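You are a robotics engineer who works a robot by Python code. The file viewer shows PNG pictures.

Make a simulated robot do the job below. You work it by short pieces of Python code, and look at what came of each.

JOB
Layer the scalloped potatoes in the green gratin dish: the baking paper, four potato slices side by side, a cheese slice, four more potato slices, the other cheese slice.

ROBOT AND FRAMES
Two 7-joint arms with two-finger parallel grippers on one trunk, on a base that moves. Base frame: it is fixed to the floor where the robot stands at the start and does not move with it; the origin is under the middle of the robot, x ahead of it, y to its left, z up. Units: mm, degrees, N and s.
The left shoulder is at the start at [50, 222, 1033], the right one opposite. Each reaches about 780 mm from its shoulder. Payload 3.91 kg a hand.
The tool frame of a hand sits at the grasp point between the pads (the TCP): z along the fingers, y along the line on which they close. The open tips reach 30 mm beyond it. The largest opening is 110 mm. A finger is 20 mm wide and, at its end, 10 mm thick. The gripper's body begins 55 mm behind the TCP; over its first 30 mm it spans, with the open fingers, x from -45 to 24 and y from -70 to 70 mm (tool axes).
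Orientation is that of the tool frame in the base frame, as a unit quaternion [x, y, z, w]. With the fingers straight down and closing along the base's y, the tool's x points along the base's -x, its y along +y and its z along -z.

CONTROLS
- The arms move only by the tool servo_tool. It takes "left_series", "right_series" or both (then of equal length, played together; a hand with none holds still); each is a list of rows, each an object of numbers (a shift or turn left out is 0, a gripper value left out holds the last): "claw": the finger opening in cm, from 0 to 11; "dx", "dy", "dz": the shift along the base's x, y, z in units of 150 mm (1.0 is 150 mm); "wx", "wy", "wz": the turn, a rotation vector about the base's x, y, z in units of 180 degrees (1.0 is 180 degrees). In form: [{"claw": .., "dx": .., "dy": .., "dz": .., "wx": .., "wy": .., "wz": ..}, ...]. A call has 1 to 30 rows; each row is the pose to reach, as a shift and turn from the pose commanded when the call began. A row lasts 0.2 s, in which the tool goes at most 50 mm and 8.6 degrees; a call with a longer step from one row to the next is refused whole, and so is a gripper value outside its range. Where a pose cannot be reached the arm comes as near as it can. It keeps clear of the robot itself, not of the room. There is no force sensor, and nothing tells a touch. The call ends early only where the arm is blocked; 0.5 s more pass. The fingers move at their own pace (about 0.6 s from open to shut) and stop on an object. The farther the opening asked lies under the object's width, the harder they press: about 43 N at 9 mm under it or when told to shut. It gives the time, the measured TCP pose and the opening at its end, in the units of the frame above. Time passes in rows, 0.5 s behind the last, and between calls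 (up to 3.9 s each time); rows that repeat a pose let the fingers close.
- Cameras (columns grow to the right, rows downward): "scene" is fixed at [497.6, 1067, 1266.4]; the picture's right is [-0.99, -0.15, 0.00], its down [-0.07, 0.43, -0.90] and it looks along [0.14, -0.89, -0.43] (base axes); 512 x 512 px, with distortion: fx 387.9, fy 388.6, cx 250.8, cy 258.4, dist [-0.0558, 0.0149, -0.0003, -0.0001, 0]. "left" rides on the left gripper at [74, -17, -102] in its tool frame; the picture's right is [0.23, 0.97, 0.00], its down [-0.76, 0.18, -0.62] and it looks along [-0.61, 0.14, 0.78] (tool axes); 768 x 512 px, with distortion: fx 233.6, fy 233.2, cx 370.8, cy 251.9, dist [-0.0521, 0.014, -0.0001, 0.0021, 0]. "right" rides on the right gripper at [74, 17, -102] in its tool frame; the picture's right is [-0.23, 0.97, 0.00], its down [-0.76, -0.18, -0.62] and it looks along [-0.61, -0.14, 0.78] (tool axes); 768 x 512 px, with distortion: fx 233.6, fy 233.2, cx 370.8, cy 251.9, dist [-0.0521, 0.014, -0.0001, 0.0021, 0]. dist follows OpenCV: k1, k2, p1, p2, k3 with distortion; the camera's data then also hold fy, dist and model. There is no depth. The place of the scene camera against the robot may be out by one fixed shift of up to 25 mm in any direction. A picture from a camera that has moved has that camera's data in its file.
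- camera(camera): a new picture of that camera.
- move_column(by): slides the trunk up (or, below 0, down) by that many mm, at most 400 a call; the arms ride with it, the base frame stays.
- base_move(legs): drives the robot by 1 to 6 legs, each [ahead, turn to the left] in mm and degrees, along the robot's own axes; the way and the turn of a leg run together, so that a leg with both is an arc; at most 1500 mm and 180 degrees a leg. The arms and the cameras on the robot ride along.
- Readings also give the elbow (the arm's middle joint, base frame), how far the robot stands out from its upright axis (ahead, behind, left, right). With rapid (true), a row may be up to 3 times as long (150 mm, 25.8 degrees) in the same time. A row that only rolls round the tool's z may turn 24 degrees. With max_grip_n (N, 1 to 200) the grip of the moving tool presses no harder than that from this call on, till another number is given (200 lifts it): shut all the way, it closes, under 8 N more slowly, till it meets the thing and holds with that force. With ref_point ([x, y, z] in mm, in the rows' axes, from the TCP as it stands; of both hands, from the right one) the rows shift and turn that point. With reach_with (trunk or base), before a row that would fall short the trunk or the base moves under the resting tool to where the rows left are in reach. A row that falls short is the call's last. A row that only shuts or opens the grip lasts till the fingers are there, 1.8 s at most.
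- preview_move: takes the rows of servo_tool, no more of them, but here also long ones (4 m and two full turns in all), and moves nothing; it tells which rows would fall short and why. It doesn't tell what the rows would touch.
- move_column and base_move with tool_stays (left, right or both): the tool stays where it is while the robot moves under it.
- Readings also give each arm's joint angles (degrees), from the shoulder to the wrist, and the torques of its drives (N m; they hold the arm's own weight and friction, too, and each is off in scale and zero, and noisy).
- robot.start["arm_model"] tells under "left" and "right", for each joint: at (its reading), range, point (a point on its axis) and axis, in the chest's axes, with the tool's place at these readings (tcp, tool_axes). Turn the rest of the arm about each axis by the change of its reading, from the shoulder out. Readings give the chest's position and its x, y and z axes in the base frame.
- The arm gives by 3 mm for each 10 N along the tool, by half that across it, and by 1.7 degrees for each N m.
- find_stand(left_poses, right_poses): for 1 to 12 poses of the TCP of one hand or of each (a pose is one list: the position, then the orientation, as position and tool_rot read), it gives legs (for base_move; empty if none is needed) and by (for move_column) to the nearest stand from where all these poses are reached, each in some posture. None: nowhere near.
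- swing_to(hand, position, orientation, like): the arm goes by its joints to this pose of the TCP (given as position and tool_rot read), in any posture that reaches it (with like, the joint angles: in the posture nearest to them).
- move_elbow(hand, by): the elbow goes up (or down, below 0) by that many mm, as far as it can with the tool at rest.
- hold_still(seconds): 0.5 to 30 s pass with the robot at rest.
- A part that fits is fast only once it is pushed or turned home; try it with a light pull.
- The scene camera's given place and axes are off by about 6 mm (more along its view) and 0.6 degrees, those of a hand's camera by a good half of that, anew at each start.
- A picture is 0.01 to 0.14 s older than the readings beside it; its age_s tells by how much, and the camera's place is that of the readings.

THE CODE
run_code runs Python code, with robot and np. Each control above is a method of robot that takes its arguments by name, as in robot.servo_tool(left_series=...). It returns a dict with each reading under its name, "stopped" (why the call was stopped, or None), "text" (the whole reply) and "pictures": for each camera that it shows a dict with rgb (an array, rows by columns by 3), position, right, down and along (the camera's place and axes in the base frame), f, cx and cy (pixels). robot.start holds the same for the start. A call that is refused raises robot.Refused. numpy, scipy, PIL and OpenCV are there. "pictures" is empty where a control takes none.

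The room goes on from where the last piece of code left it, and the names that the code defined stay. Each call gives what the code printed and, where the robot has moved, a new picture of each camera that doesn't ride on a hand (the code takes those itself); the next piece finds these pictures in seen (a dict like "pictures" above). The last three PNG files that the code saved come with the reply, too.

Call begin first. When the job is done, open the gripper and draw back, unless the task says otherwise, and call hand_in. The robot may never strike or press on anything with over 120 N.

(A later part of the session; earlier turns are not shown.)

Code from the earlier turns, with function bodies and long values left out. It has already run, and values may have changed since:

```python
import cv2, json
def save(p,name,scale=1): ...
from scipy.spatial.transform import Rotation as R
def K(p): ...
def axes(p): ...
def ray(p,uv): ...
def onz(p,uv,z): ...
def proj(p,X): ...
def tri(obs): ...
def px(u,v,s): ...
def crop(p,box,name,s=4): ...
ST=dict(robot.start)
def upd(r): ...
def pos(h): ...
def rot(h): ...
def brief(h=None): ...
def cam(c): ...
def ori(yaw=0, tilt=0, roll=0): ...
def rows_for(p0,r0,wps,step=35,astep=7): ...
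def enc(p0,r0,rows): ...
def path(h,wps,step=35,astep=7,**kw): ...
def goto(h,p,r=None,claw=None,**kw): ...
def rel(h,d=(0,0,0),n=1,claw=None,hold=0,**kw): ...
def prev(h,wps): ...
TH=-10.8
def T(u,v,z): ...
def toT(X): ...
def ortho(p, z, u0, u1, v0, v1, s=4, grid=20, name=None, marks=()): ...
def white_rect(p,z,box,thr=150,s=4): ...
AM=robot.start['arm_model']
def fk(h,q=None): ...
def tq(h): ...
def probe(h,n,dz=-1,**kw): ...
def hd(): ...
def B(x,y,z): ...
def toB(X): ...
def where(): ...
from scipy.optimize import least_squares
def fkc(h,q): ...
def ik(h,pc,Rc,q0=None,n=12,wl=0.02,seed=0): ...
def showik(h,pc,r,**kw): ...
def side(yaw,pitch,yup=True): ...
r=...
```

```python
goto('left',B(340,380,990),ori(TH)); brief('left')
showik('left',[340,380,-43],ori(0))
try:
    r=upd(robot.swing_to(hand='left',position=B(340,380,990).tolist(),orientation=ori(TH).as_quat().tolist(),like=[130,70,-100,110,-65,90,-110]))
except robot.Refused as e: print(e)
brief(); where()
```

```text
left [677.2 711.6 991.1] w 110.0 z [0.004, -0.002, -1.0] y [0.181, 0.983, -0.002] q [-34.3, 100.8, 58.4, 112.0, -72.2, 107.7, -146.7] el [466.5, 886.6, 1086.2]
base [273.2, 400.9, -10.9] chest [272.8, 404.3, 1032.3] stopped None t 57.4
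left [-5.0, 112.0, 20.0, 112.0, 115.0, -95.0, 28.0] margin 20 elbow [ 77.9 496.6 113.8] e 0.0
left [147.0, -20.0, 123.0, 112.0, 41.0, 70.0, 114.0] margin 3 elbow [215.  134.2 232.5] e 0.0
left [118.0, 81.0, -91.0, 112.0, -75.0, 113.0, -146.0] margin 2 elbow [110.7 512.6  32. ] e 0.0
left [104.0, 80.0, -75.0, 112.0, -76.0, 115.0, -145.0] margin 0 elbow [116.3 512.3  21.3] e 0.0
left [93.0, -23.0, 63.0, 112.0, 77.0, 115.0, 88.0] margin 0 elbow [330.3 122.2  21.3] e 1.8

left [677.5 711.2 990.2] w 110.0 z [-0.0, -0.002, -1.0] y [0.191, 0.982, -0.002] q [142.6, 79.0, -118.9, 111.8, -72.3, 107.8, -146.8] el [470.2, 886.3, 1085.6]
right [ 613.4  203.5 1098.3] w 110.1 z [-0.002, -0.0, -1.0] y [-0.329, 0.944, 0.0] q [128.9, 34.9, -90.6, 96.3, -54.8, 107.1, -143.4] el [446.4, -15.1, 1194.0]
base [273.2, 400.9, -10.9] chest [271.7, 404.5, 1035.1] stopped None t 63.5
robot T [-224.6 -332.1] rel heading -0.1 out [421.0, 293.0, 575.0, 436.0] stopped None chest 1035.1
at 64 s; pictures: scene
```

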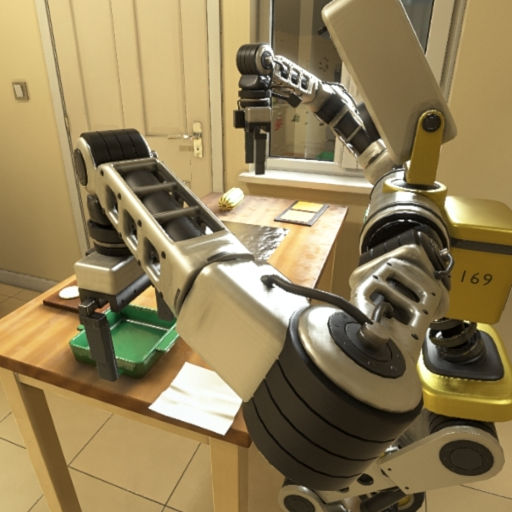

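```python
goto('right',B(420,-130,1080),ori(TH+10,55))
goto('left',B(420,130,1080),ori(TH-10,55))
for h in ('left','right'):
    upd(robot.move_elbow(hand=h,by=float(880-ST[h+'_elbow'][2]))); print(toB(ST[h+'_elbow']))
brief(); where()
```

```text
[306.6 368.4 995.3]
[ 301.1 -369.4  998.1]
left [ 712.1  448.  1078.4] w 110.0 z [0.768, -0.288, -0.572] y [0.352, 0.936, 0.002] q [78.8, 31.2, -38.6, 131.5, -128.2, 115.2, -122.1] el [643.8, 704.7, 995.3]
right [ 659.6  193.  1081.6] w 110.1 z [0.818, -0.008, -0.575] y [0.013, 1.0, 0.005] q [78.8, 32.9, -37.2, 131.9, -125.9, 114.7, -122.5] el [499.0, -18.8, 998.1]
base [273.2, 400.9, -10.9] chest [273.2, 403.6, 1033.3] stopped None t 72.0
robot T [-224.6 -332.1] rel heading -0.1 out [463.0, 293.0, 437.0, 445.0] stopped None chest 1033.3
at 72 s; pictures: scene
```

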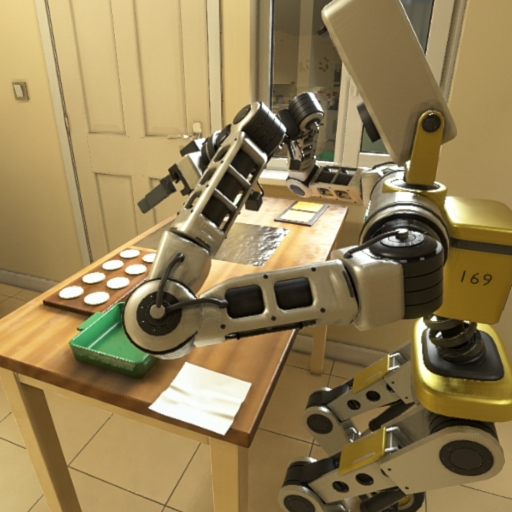

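```python
goto('right',B(570,-110,1080),ori(TH+10,55))
goto('left',B(570,110,1080),ori(TH-10,55)); where()
upd(robot.base_move(legs=[[-150,0],[0,90]])); where(); brief()
A=cam('left'); save(A,'l.png',1.5)
```

```text
robot T [-224.6 -332.1] rel heading -0.1 out [612.0, 293.0, 425.0, 427.0] stopped None chest 1028.7
robot T [-373.6 -327.1] rel heading 90.0 out [613.0, 293.0, 426.0, 427.0] stopped None chest 1027.5
left [ 129.6 1013.3 1080.8] w 110.0 z [0.297, 0.76, -0.578] y [-0.933, 0.361, -0.005] q [88.1, 29.4, -55.5, 98.8, -131.2, 88.6, -133.6] el [-159.5, 812.9, 1031.0]
right [ 346.4  971.9 1080.7] w 110.1 z [0.015, 0.822, -0.57] y [-1.0, 0.014, -0.005] q [86.9, 29.5, -54.1, 99.2, -132.2, 88.9, -134.8] el [535.5, 676.9, 1025.7]
base [127.7, 433.7, 79.2] chest [127.3, 431.2, 1027.5] stopped None t 80.2
at 80 s; pictures: scene, l.png
```

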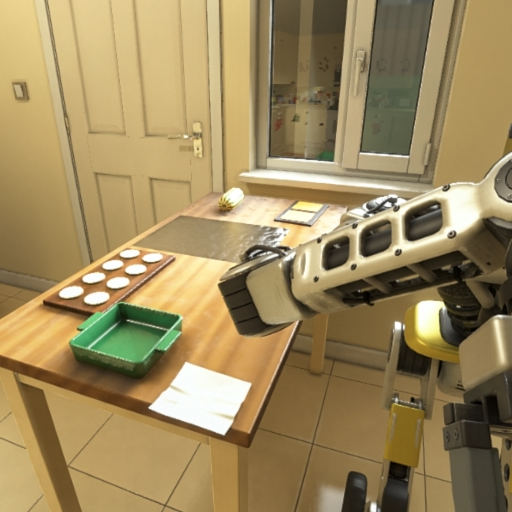

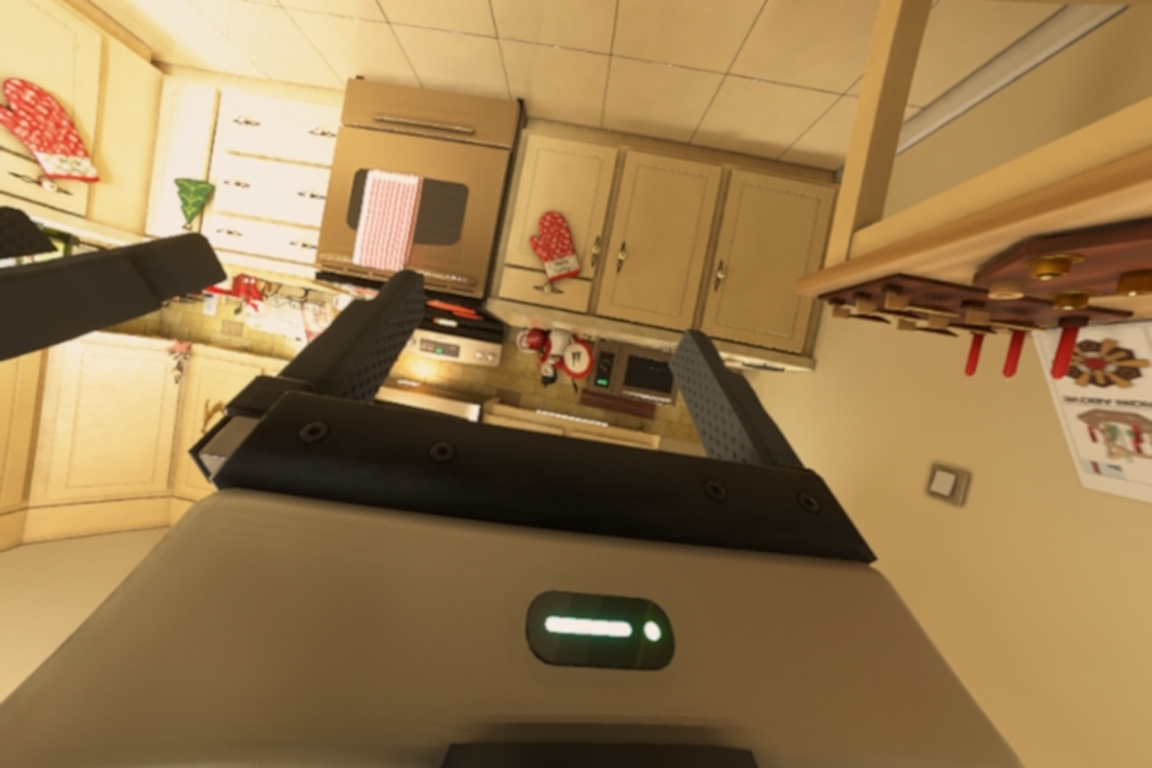

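```python
upd(robot.base_move(legs=[[880,0],[0,-90],[650,0],[0,-90]])); where(); brief()
```

```text
robot T [256.5 540.5] rel heading -91.2 out [613.0, 293.0, 426.0, 427.0] stopped None chest 1026.5
left [ 898.8  583.6 1080.1] w 110.0 z [-0.306, -0.758, -0.576] y [0.928, -0.373, -0.002] q [88.2, 29.5, -55.6, 98.9, -131.1, 88.6, -133.5] el [1188.3, 778.2, 1030.6]
right [ 681.2  629.4 1080.3] w 110.1 z [-0.026, -0.821, -0.57] y [1.0, -0.029, -0.004] q [87.0, 29.6, -54.1, 99.2, -132.1, 88.9, -134.8] el [494.5, 929.1, 1027.3]
base [909.2, 1167.9, -102.0] chest [909.9, 1165.2, 1026.5] stopped None t 95.7
at 96 s; pictures: scene
```

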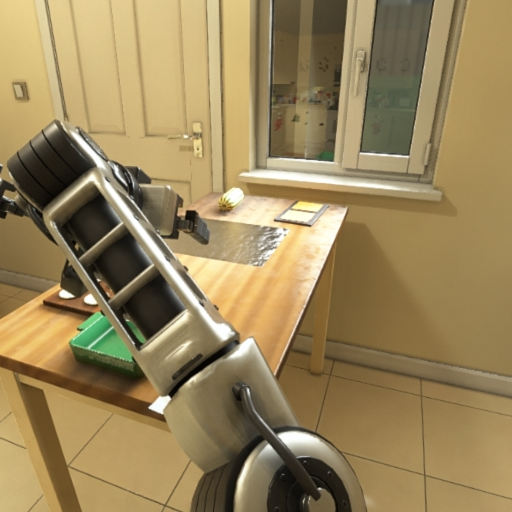

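```python
H2=TH-90
goto('left',T(400,0,1060),ori(H2-10,20))
goto('right',T(80,80,1000),ori(H2,35)); brief('right')
A=cam('right'); ortho(A,800.5,-20,400,-200,60,s=2.5,name='o1.png')
showik('right',toB(T(80,85,880))-[0,0,1030],side(0,0))
```

```text
right [ 650.1  747.7 1001.2] w 110.1 z [-0.108, -0.561, -0.821] y [0.982, -0.189, 0.0] q [87.4, 44.4, -61.0, 119.2, -112.3, 102.3, -115.3] el [444.0, 979.5, 1032.6]
base [909.2, 1167.9, -102.0] chest [909.3, 1164.1, 1034.1] stopped None t 99.2
right [13.0, 40.0, -43.0, 133.0, 141.0, 62.0, -21.0] margin 11 elbow [ 119.5 -401.1 -228.3] e 0.0
right [2.0, 27.0, -29.0, 133.0, -37.0, -52.0, 143.0] margin 11 elbow [  77.7 -347.2 -269.4] e 0.0
right [-7.0, 7.0, -17.0, 133.0, -28.0, -39.0, 117.0] margin 11 elbow [  35.2 -251.9 -296.4] e 0.0
right [75.0, 50.0, -112.0, 133.0, -31.0, -89.0, -163.0] margin 9 elbow [ 245.5 -439.7  -58.4] e 0.0
at 99 s; pictures: scene, o1.png
```

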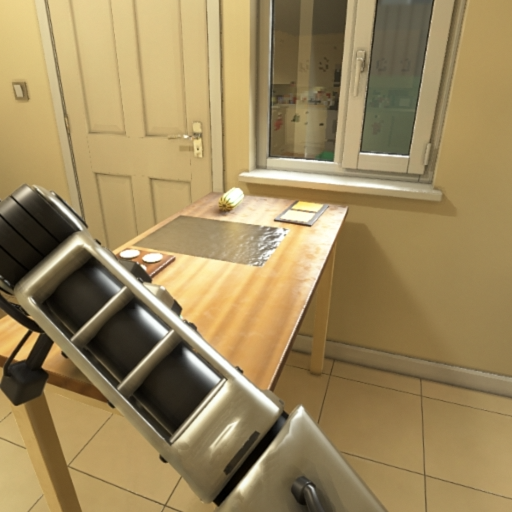

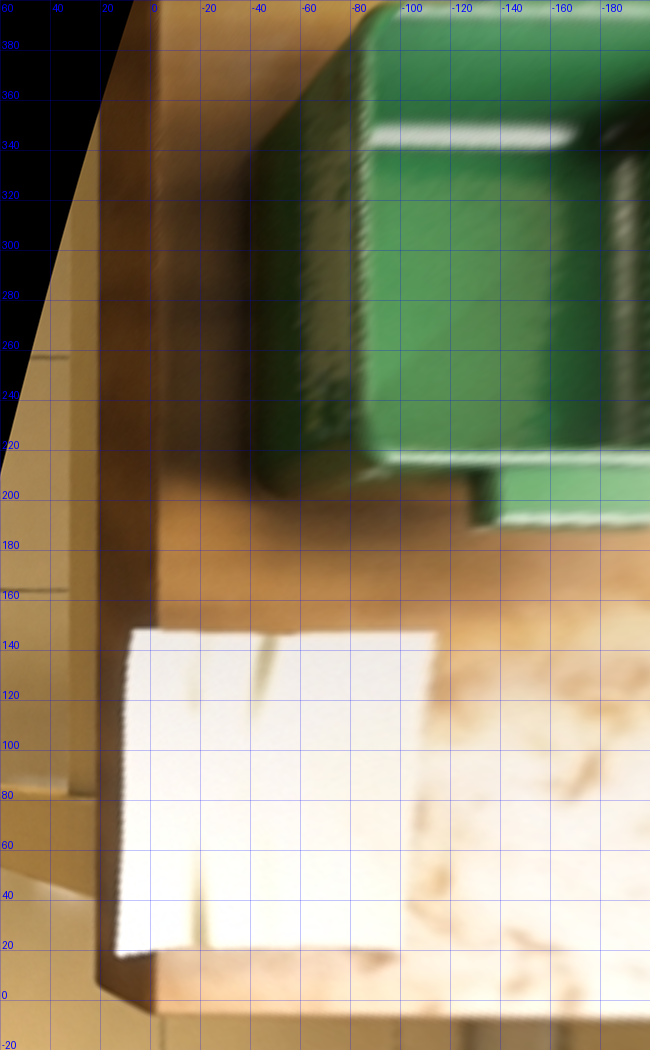

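```python
try:
    r=upd(robot.swing_to(hand='right',position=T(80,85,900).tolist(),orientation=side(H2,0).as_quat().tolist(),like=[-3,10,-17,133,-28,-45,117]))
except robot.Refused as e: print(e)
brief(); where()
A=cam('right'); save(A,'r.png',1.5)
```

```text
left [ 948.   610.1 1060.8] w 110.0 z [-0.122, -0.32, -0.939] y [0.934, -0.357, 0.001] q [98.9, 28.8, -63.2, 80.7, -101.4, 107.0, -140.6] el [1187.5, 784.8, 1087.7]
right [649.5 754.1 899.4] w 110.1 z [-0.189, -0.982, 0.003] y [0.003, 0.003, 1.0] q [55.7, 54.5, -87.9, 135.2, 146.9, 80.5, 4.1] el [423.6, 1056.0, 928.7]
base [909.2, 1167.9, -102.0] chest [909.7, 1165.8, 1035.8] stopped None t 105.5
robot T [256.5 540.5] rel heading -91.2 out [565.0, 293.0, 424.0, 512.0] stopped None chest 1035.8
at 106 s; pictures: scene, r.png
```

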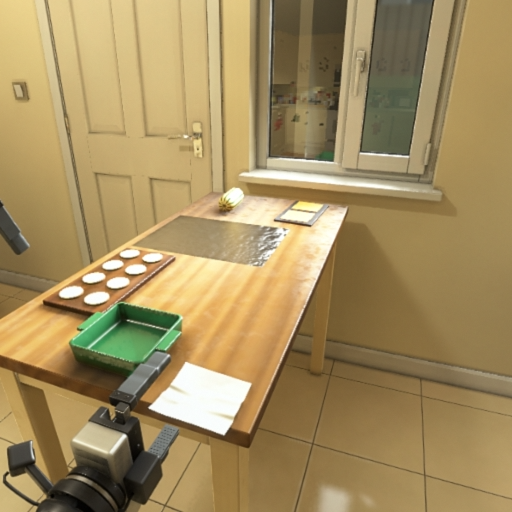

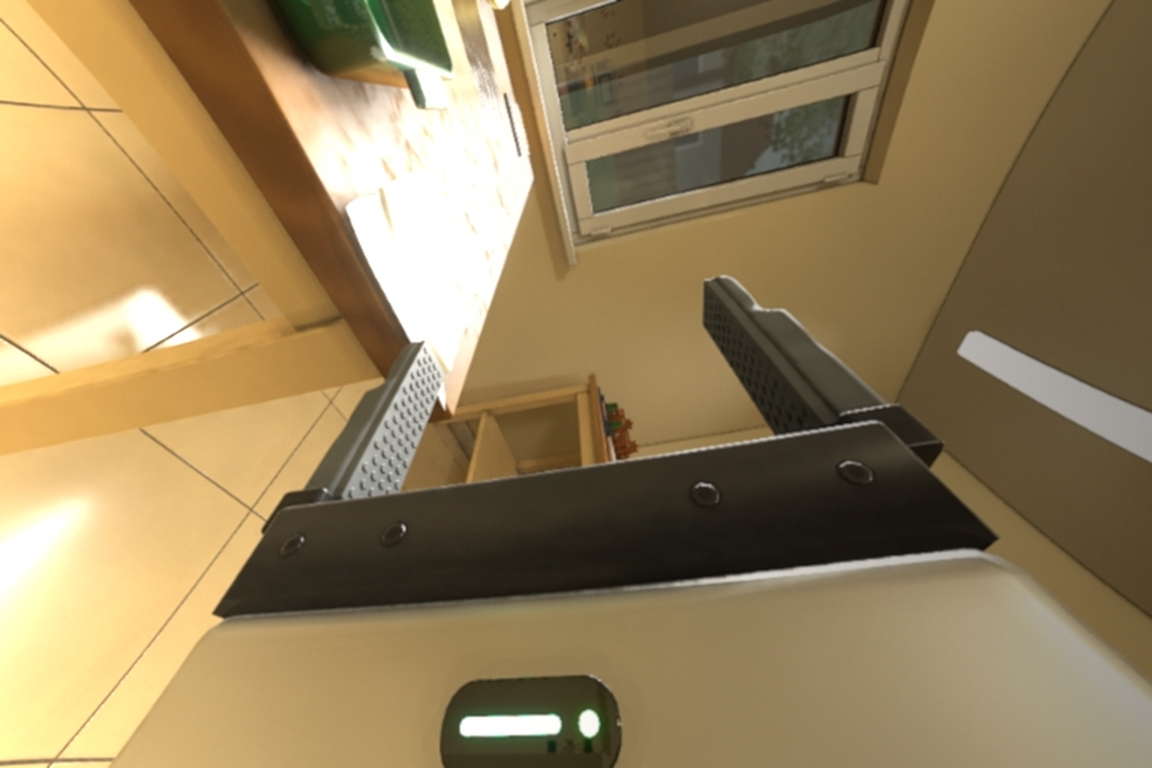

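```python
goto('right',T(80,110,810),side(H2,0),claw=50)
upd(robot.move_elbow(hand='right',by=-250)); brief('right')
q=np.array(ST['right_joint angles']); like=q.copy(); like[4]-=180; like[5]*=-1; like[6]+=180 if like[6]<0 else -180; print(like)
try:
    r=upd(robot.swing_to(hand='right',position=T(80,110,810).tolist(),orientation=side(H2,0).as_quat().tolist(),like=like.tolist()))
except robot.Refused as e: print(e)
brief('right')
```

```text
right [657.  777.2 811.1] w 49.7 z [-0.187, -0.982, -0.003] y [-0.002, -0.003, 1.0] q [-18.5, 8.4, -16.2, 126.6, 134.5, 24.2, -44.3] el [660.2, 1244.5, 749.9]
base [909.2, 1167.9, -102.0] chest [909.8, 1165.8, 1035.4] stopped None t 109.1
[-18.5   8.4 -16.2 126.6 -45.5 -24.2 135.7]
right [655.5 777.5 808.9] w 49.7 z [-0.184, -0.983, -0.002] y [-0.002, -0.001, 1.0] q [-19.5, 5.8, -13.9, 126.5, -41.3, -21.2, 130.1] el [672.5, 1247.4, 751.9]
base [909.2, 1167.9, -102.0] chest [909.4, 1163.8, 1034.5] stopped None t 113.5
at 114 s; pictures: scene
```

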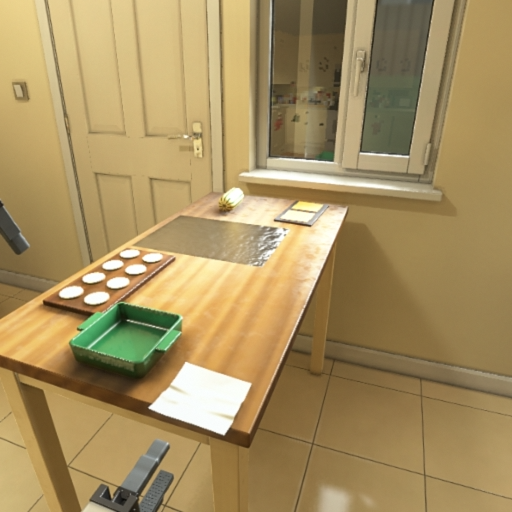

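```python
prev('right',[(T(80,40,810),side(H2,0)),(T(80,40,900),side(H2,0)),(T(263,-20,920),side(H2,20)),(T(263,-45,850),side(H2,55))])
goto('right',T(80,75,812),side(H2,0)); brief('right')
A=cam('right'); save(A,'r.png',1.5)
goto('left',T(260,0,930),ori(H2-70,25)); 
Bp=cam('left'); save(Bp,'l.png',1.5); brief('left')
```

```text
every row is in reach
right [647.2 744.7 814. ] w 49.7 z [-0.194, -0.981, 0.001] y [0.0, 0.001, 1.0] q [-11.7, 7.1, -15.0, 121.9, -39.4, -24.7, 130.5] el [656.1, 1209.5, 739.0]
base [909.2, 1167.9, -102.0] chest [909.5, 1164.0, 1034.6] stopped None t 114.2
left [853.7 628.9 968.2] w 110.0 z [-0.354, -0.181, -0.918] y [0.475, -0.88, -0.01] q [95.5, 26.9, -78.1, 83.4, -89.1, 81.5, -172.4] el [1174.9, 780.0, 1069.0]
base [909.2, 1167.9, -102.0] chest [908.2, 1165.5, 1036.9] stopped None t 116.0
at 116 s; pictures: scene, r.png, l.png
```

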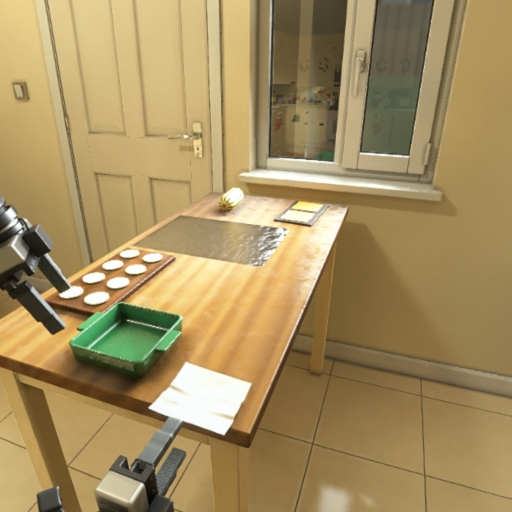

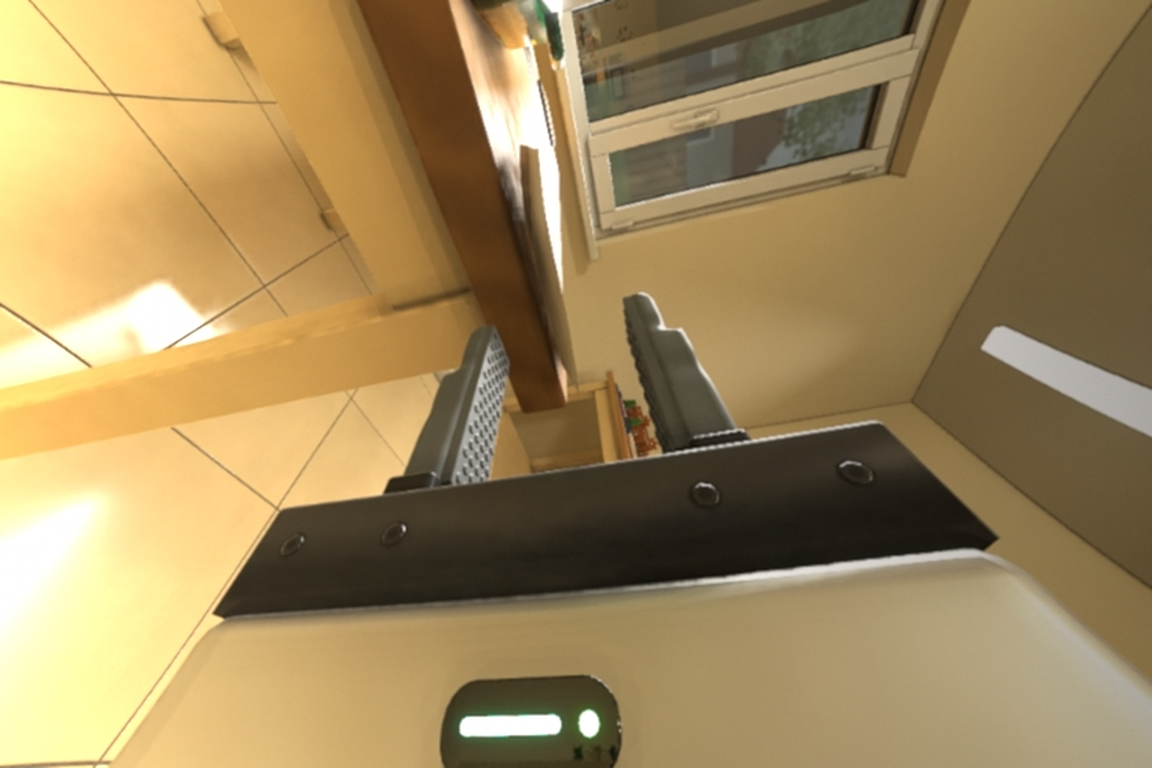

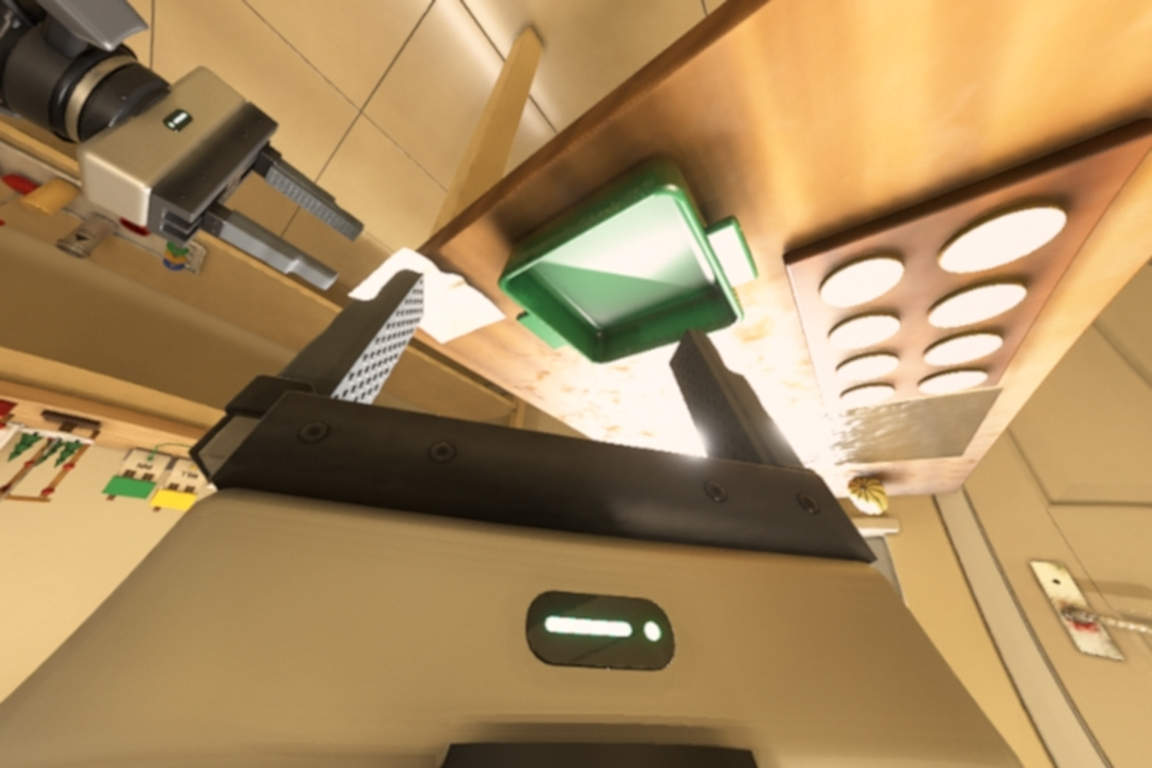

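```python
_path=path
def path(h,wps,**kw):
    r=_path(h,wps,**kw)
    last=[w[0] for w in wps if w[0] is not None]
    if last and np.linalg.norm(pos(h)-last[-1])>6: print('WARN off by',pos(h)-last[-1], r['text'][:300] if 'short' in r['text'] else '')
    return r
for a,b in [((538,149),(404,248)),((577,385),(348,294))]:
    X,e=tri([(A,px(*a,1.5)),(Bp,px(*b,1.5))]);print(toT(X),e)
crop(A,(280,60,480,300),'r.png',4)
```

```text
[141.3  23.1 819.9] [0.1, 0.1]
[ 25.4  24.1 812.2] [0.1, 0.1]
at 116 s; pictures: r.png
```

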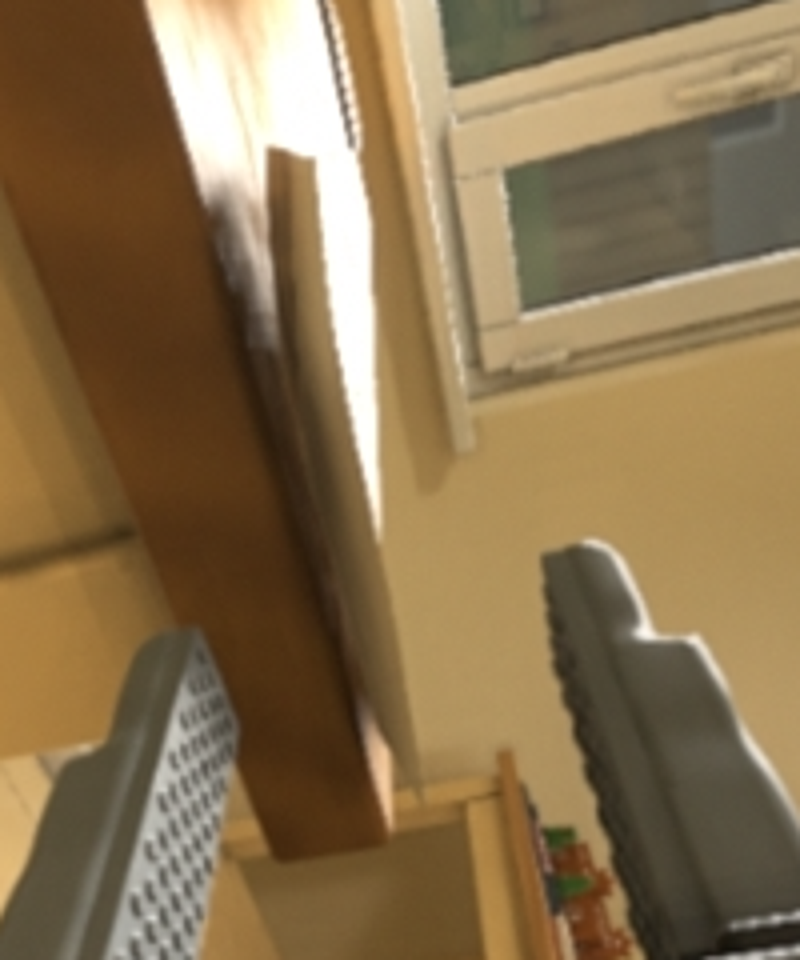

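```python
def tipgo(h,tip,r,**kw):
    return goto(h,np.array(tip)-30*r.as_matrix()[:,2],r,**kw)
def tip(h): return toT(pos(h)+30*rot(h).as_matrix()[:,2])
rp=side(H2,15)
tipgo('right',T(82,40,818),rp,claw=36,step=15)
tipgo('right',T(82,7,811),rp,step=8); print(tip('right'))
A=cam('right'); crop(A,(250,60,500,330),'a.png',3)
rel('right',claw=0,hold=3,max_grip_n=15); brief('right')
A=cam('right'); crop(A,(250,60,500,330),'r.png',3)
Bp=cam('left'); crop(Bp,(120,60,420,280),'l.png',3)
```

```text
[ 83.3   5.7 810.2]
right [644.2 703.4 818.3] w 1.5 z [-0.182, -0.948, -0.262] y [-0.048, -0.257, 0.965] q [4.0, 13.3, -20.1, 120.6, -17.9, -51.0, 120.2] el [613.2, 1136.2, 746.1]
base [909.2, 1167.9, -102.0] chest [908.7, 1165.8, 1034.3] stopped None t 121.7
at 122 s; pictures: scene, a.png, r.png, l.png
```

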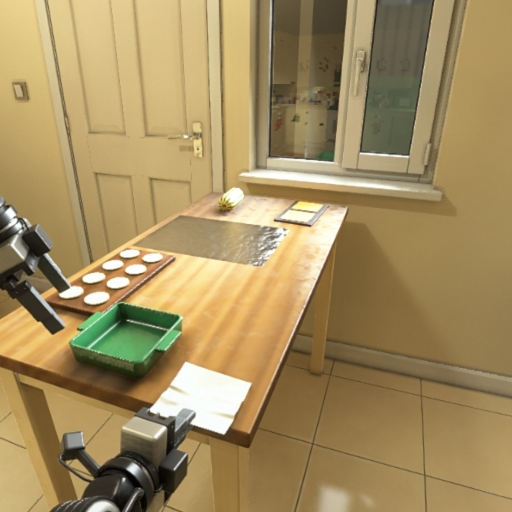

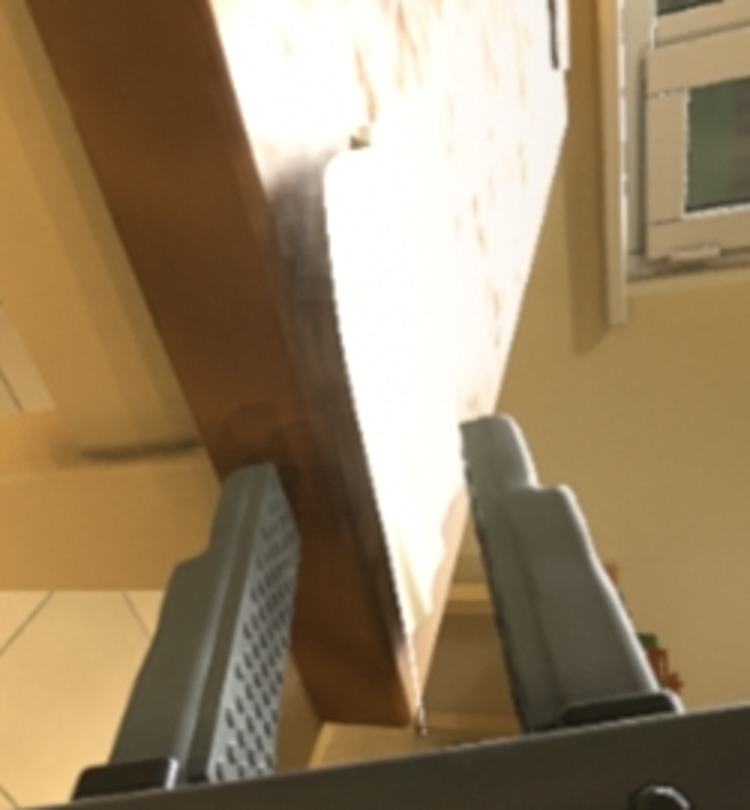

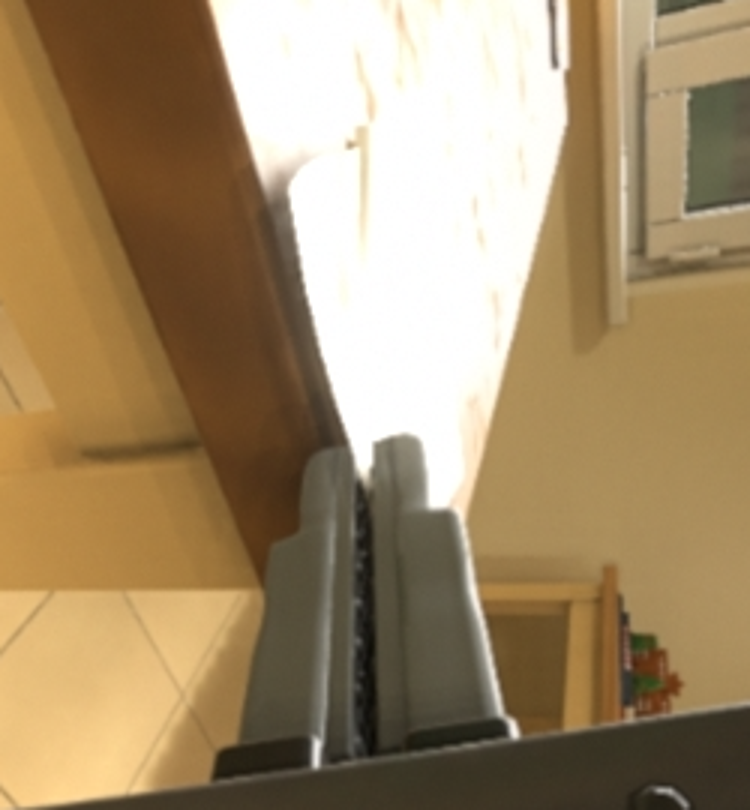

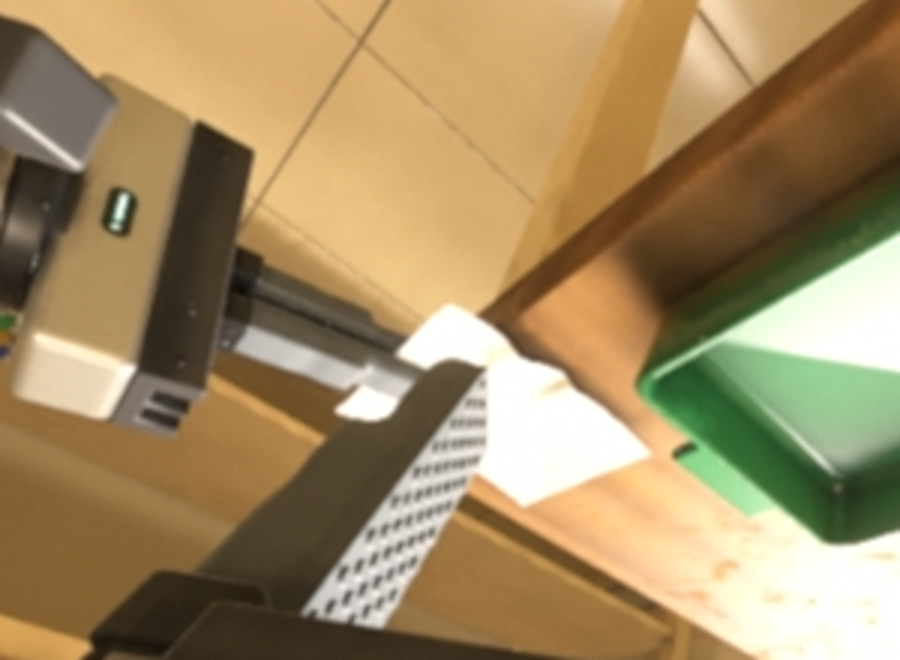

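```python
goto('left',T(440,-120,960),ori(H2-40,10))
tipgo('right',T(82,7,900),side(H2,15),step=15); print(tip('right'),ST['right_width'])
A=cam('right'); save(A,'r.png',1.5)
Bp=cam('left'); save(Bp,'l.png',1.5)
```

```text
WARN off by [-111.7  142.6    8.1] clock: 122.4
left_position: [854.0, 627.3, 968.1]
left_tool_rot: [0.949, 0.241, -0.199, 0.044]
left_width: 110.0
left_joint angles: [95.4, 26.9, -77.4, 83.0, -89.3, 82.0, -172.7]
left_joint torques: [13.85, 0.11, 6.72, -0.34, -0.05, -0.43, 0.05]
left_elbow: [1174.4, 779.9, 1063.8]
left hand out of r
[ 80.    8.1 901. ] 1.5
at 125 s; pictures: scene, r.png, l.png
```

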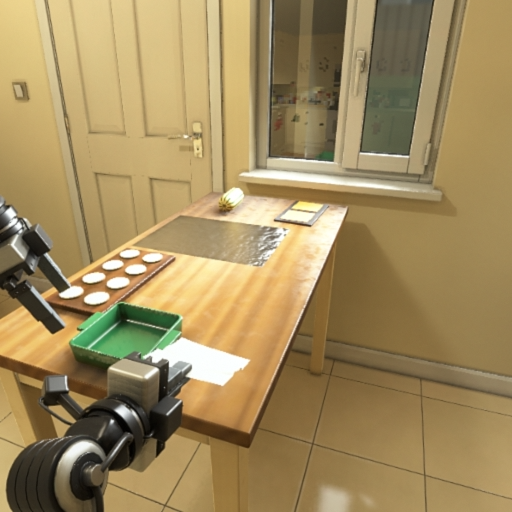

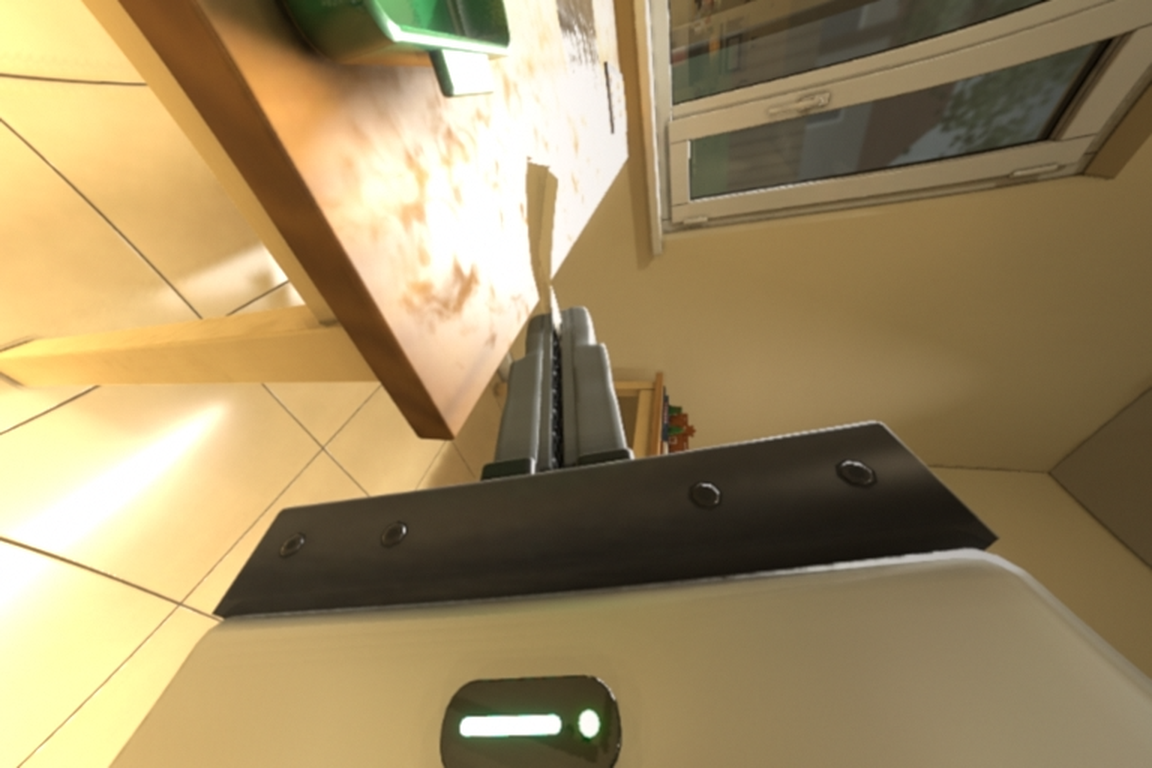

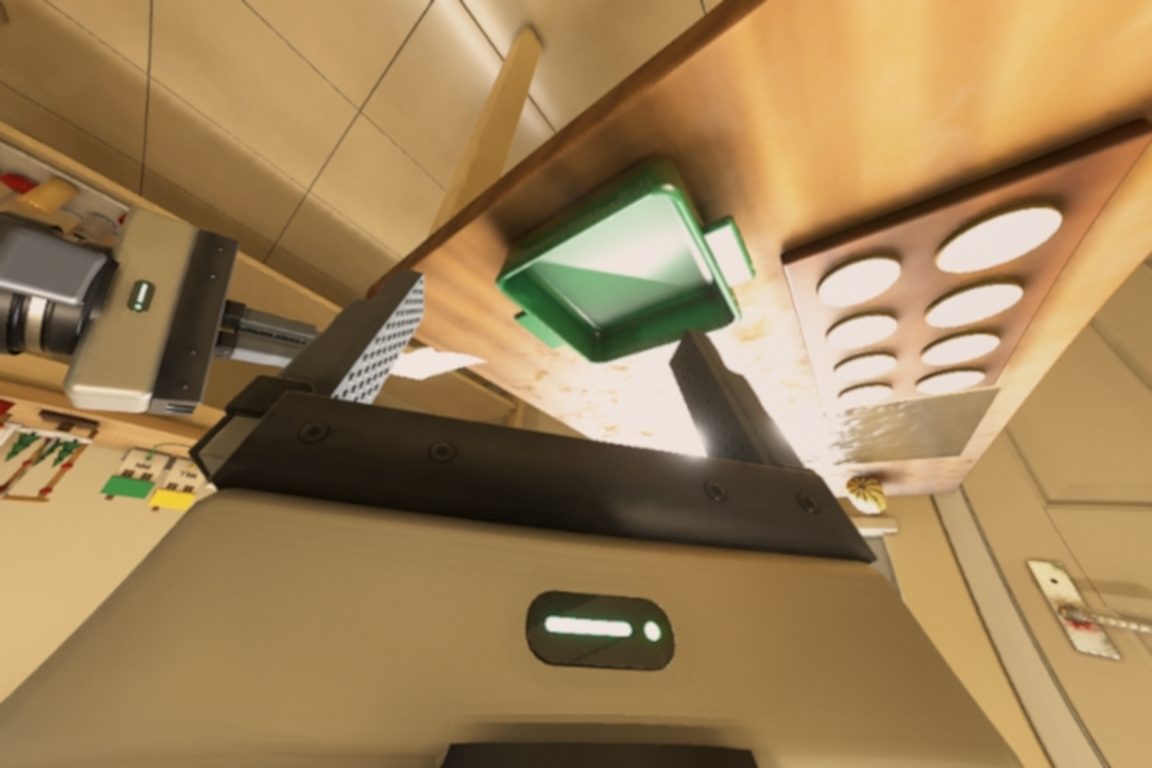

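```python
goto('left',None,ori(H2-20,25))
goto('left',T(470,-80,960),ori(H2-25,15)); brief('left')
tipgo('right',T(263,-62,915),side(H2,20),step=25); print(tip('right')); brief('right')
A=cam('right'); save(A,'r.png',1.5)
Bp=cam('left'); save(Bp,'l.png',1.5)
```

```text
WARN off by [-10.4   8.4   0.3] clock: 128.0
left_position: [992.3, 526.7, 960.3]
left_tool_rot: [0.881, 0.452, -0.123, 0.061]
left_width: 110.0
left_joint angles: [99.3, 31.7, -84.2, 62.3, -89.8, 87.3, -172.9]
left_joint torques: [14.45, -1.02, 6.1, 0.19, -0.1, -0.33, 0.08]
left_elbow: [1200.8, 788.7, 1075.6]
left hand out of rea
left [992.3 526.7 960.3] w 110.0 z [-0.162, -0.219, -0.962] y [0.812, -0.584, -0.004] q [99.3, 31.7, -84.2, 62.3, -89.8, 87.3, -172.9] el [1200.8, 788.7, 1075.6]
base [909.2, 1167.9, -102.0] chest [908.4, 1164.8, 1032.9] stopped None t 128.0
[265.1 -63.  915. ]
right [809.8 601.2 925.1] w 1.5 z [-0.172, -0.925, -0.338] y [-0.064, -0.331, 0.941] q [36.3, -12.2, -36.0, 96.4, -28.1, -74.5, 123.9] el [716.8, 963.8, 810.7]
base [909.2, 1167.9, -102.0] chest [908.6, 1165.7, 1033.6] stopped None t 130.1
at 130 s; pictures: scene, r.png, l.png
```

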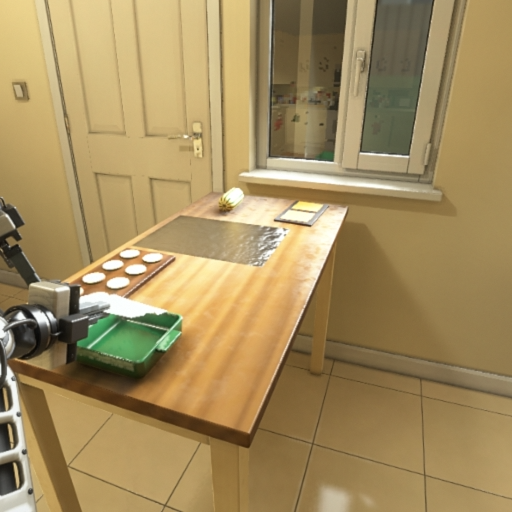

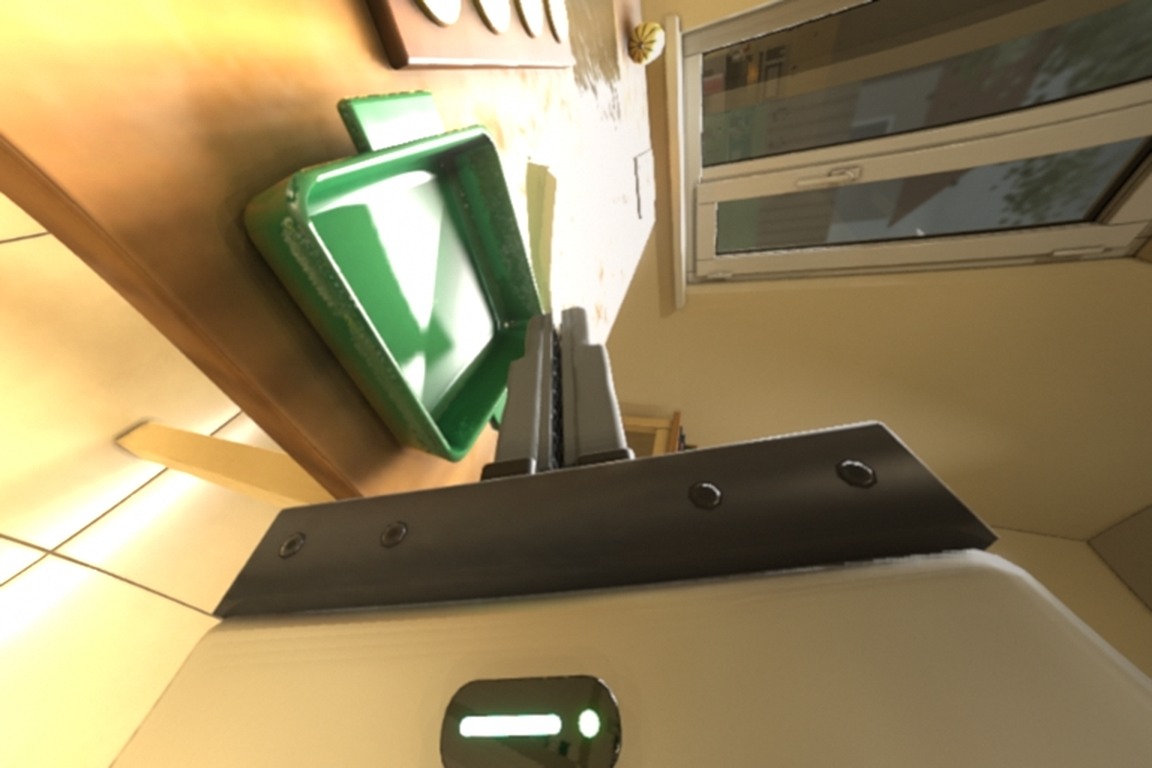

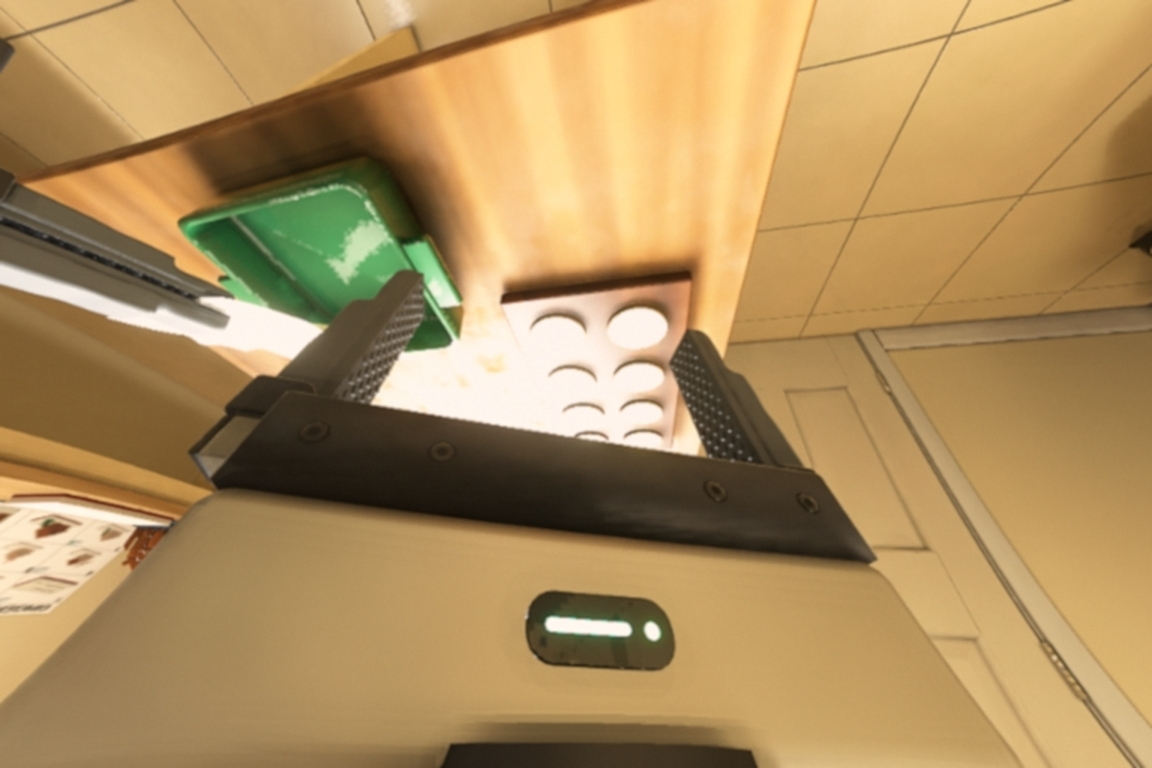

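```python
tipgo('right',T(265,-74,900),side(H2,40),step=15,astep=4)
tipgo('right',T(265,-76,872),side(H2,40),step=8); print(tip('right')); brief('right')
def views(rb=(180,0,520,340),lb=(60,60,400,320),sb=(40,270,210,400)):
    global A,Bp,Sc
    A=cam('right'); crop(A,rb,'r.png',3)
    Bp=cam('left'); crop(Bp,lb,'l.png',3)
    Sc=cam('scene'); crop(Sc,sb,'s.png',6)
views()
```

```text
[263.8 -76.2 871. ]
right [805.3 583.3 890.2] w 1.5 z [-0.147, -0.754, -0.641] y [-0.118, -0.63, 0.768] q [47.4, -11.5, -34.6, 84.1, -10.5, -88.1, 124.3] el [704.2, 928.4, 850.3]
base [909.2, 1167.9, -102.0] chest [910.3, 1165.0, 1033.9] stopped None t 133.5
at 134 s; pictures: scene, r.png, l.png, s.png
```

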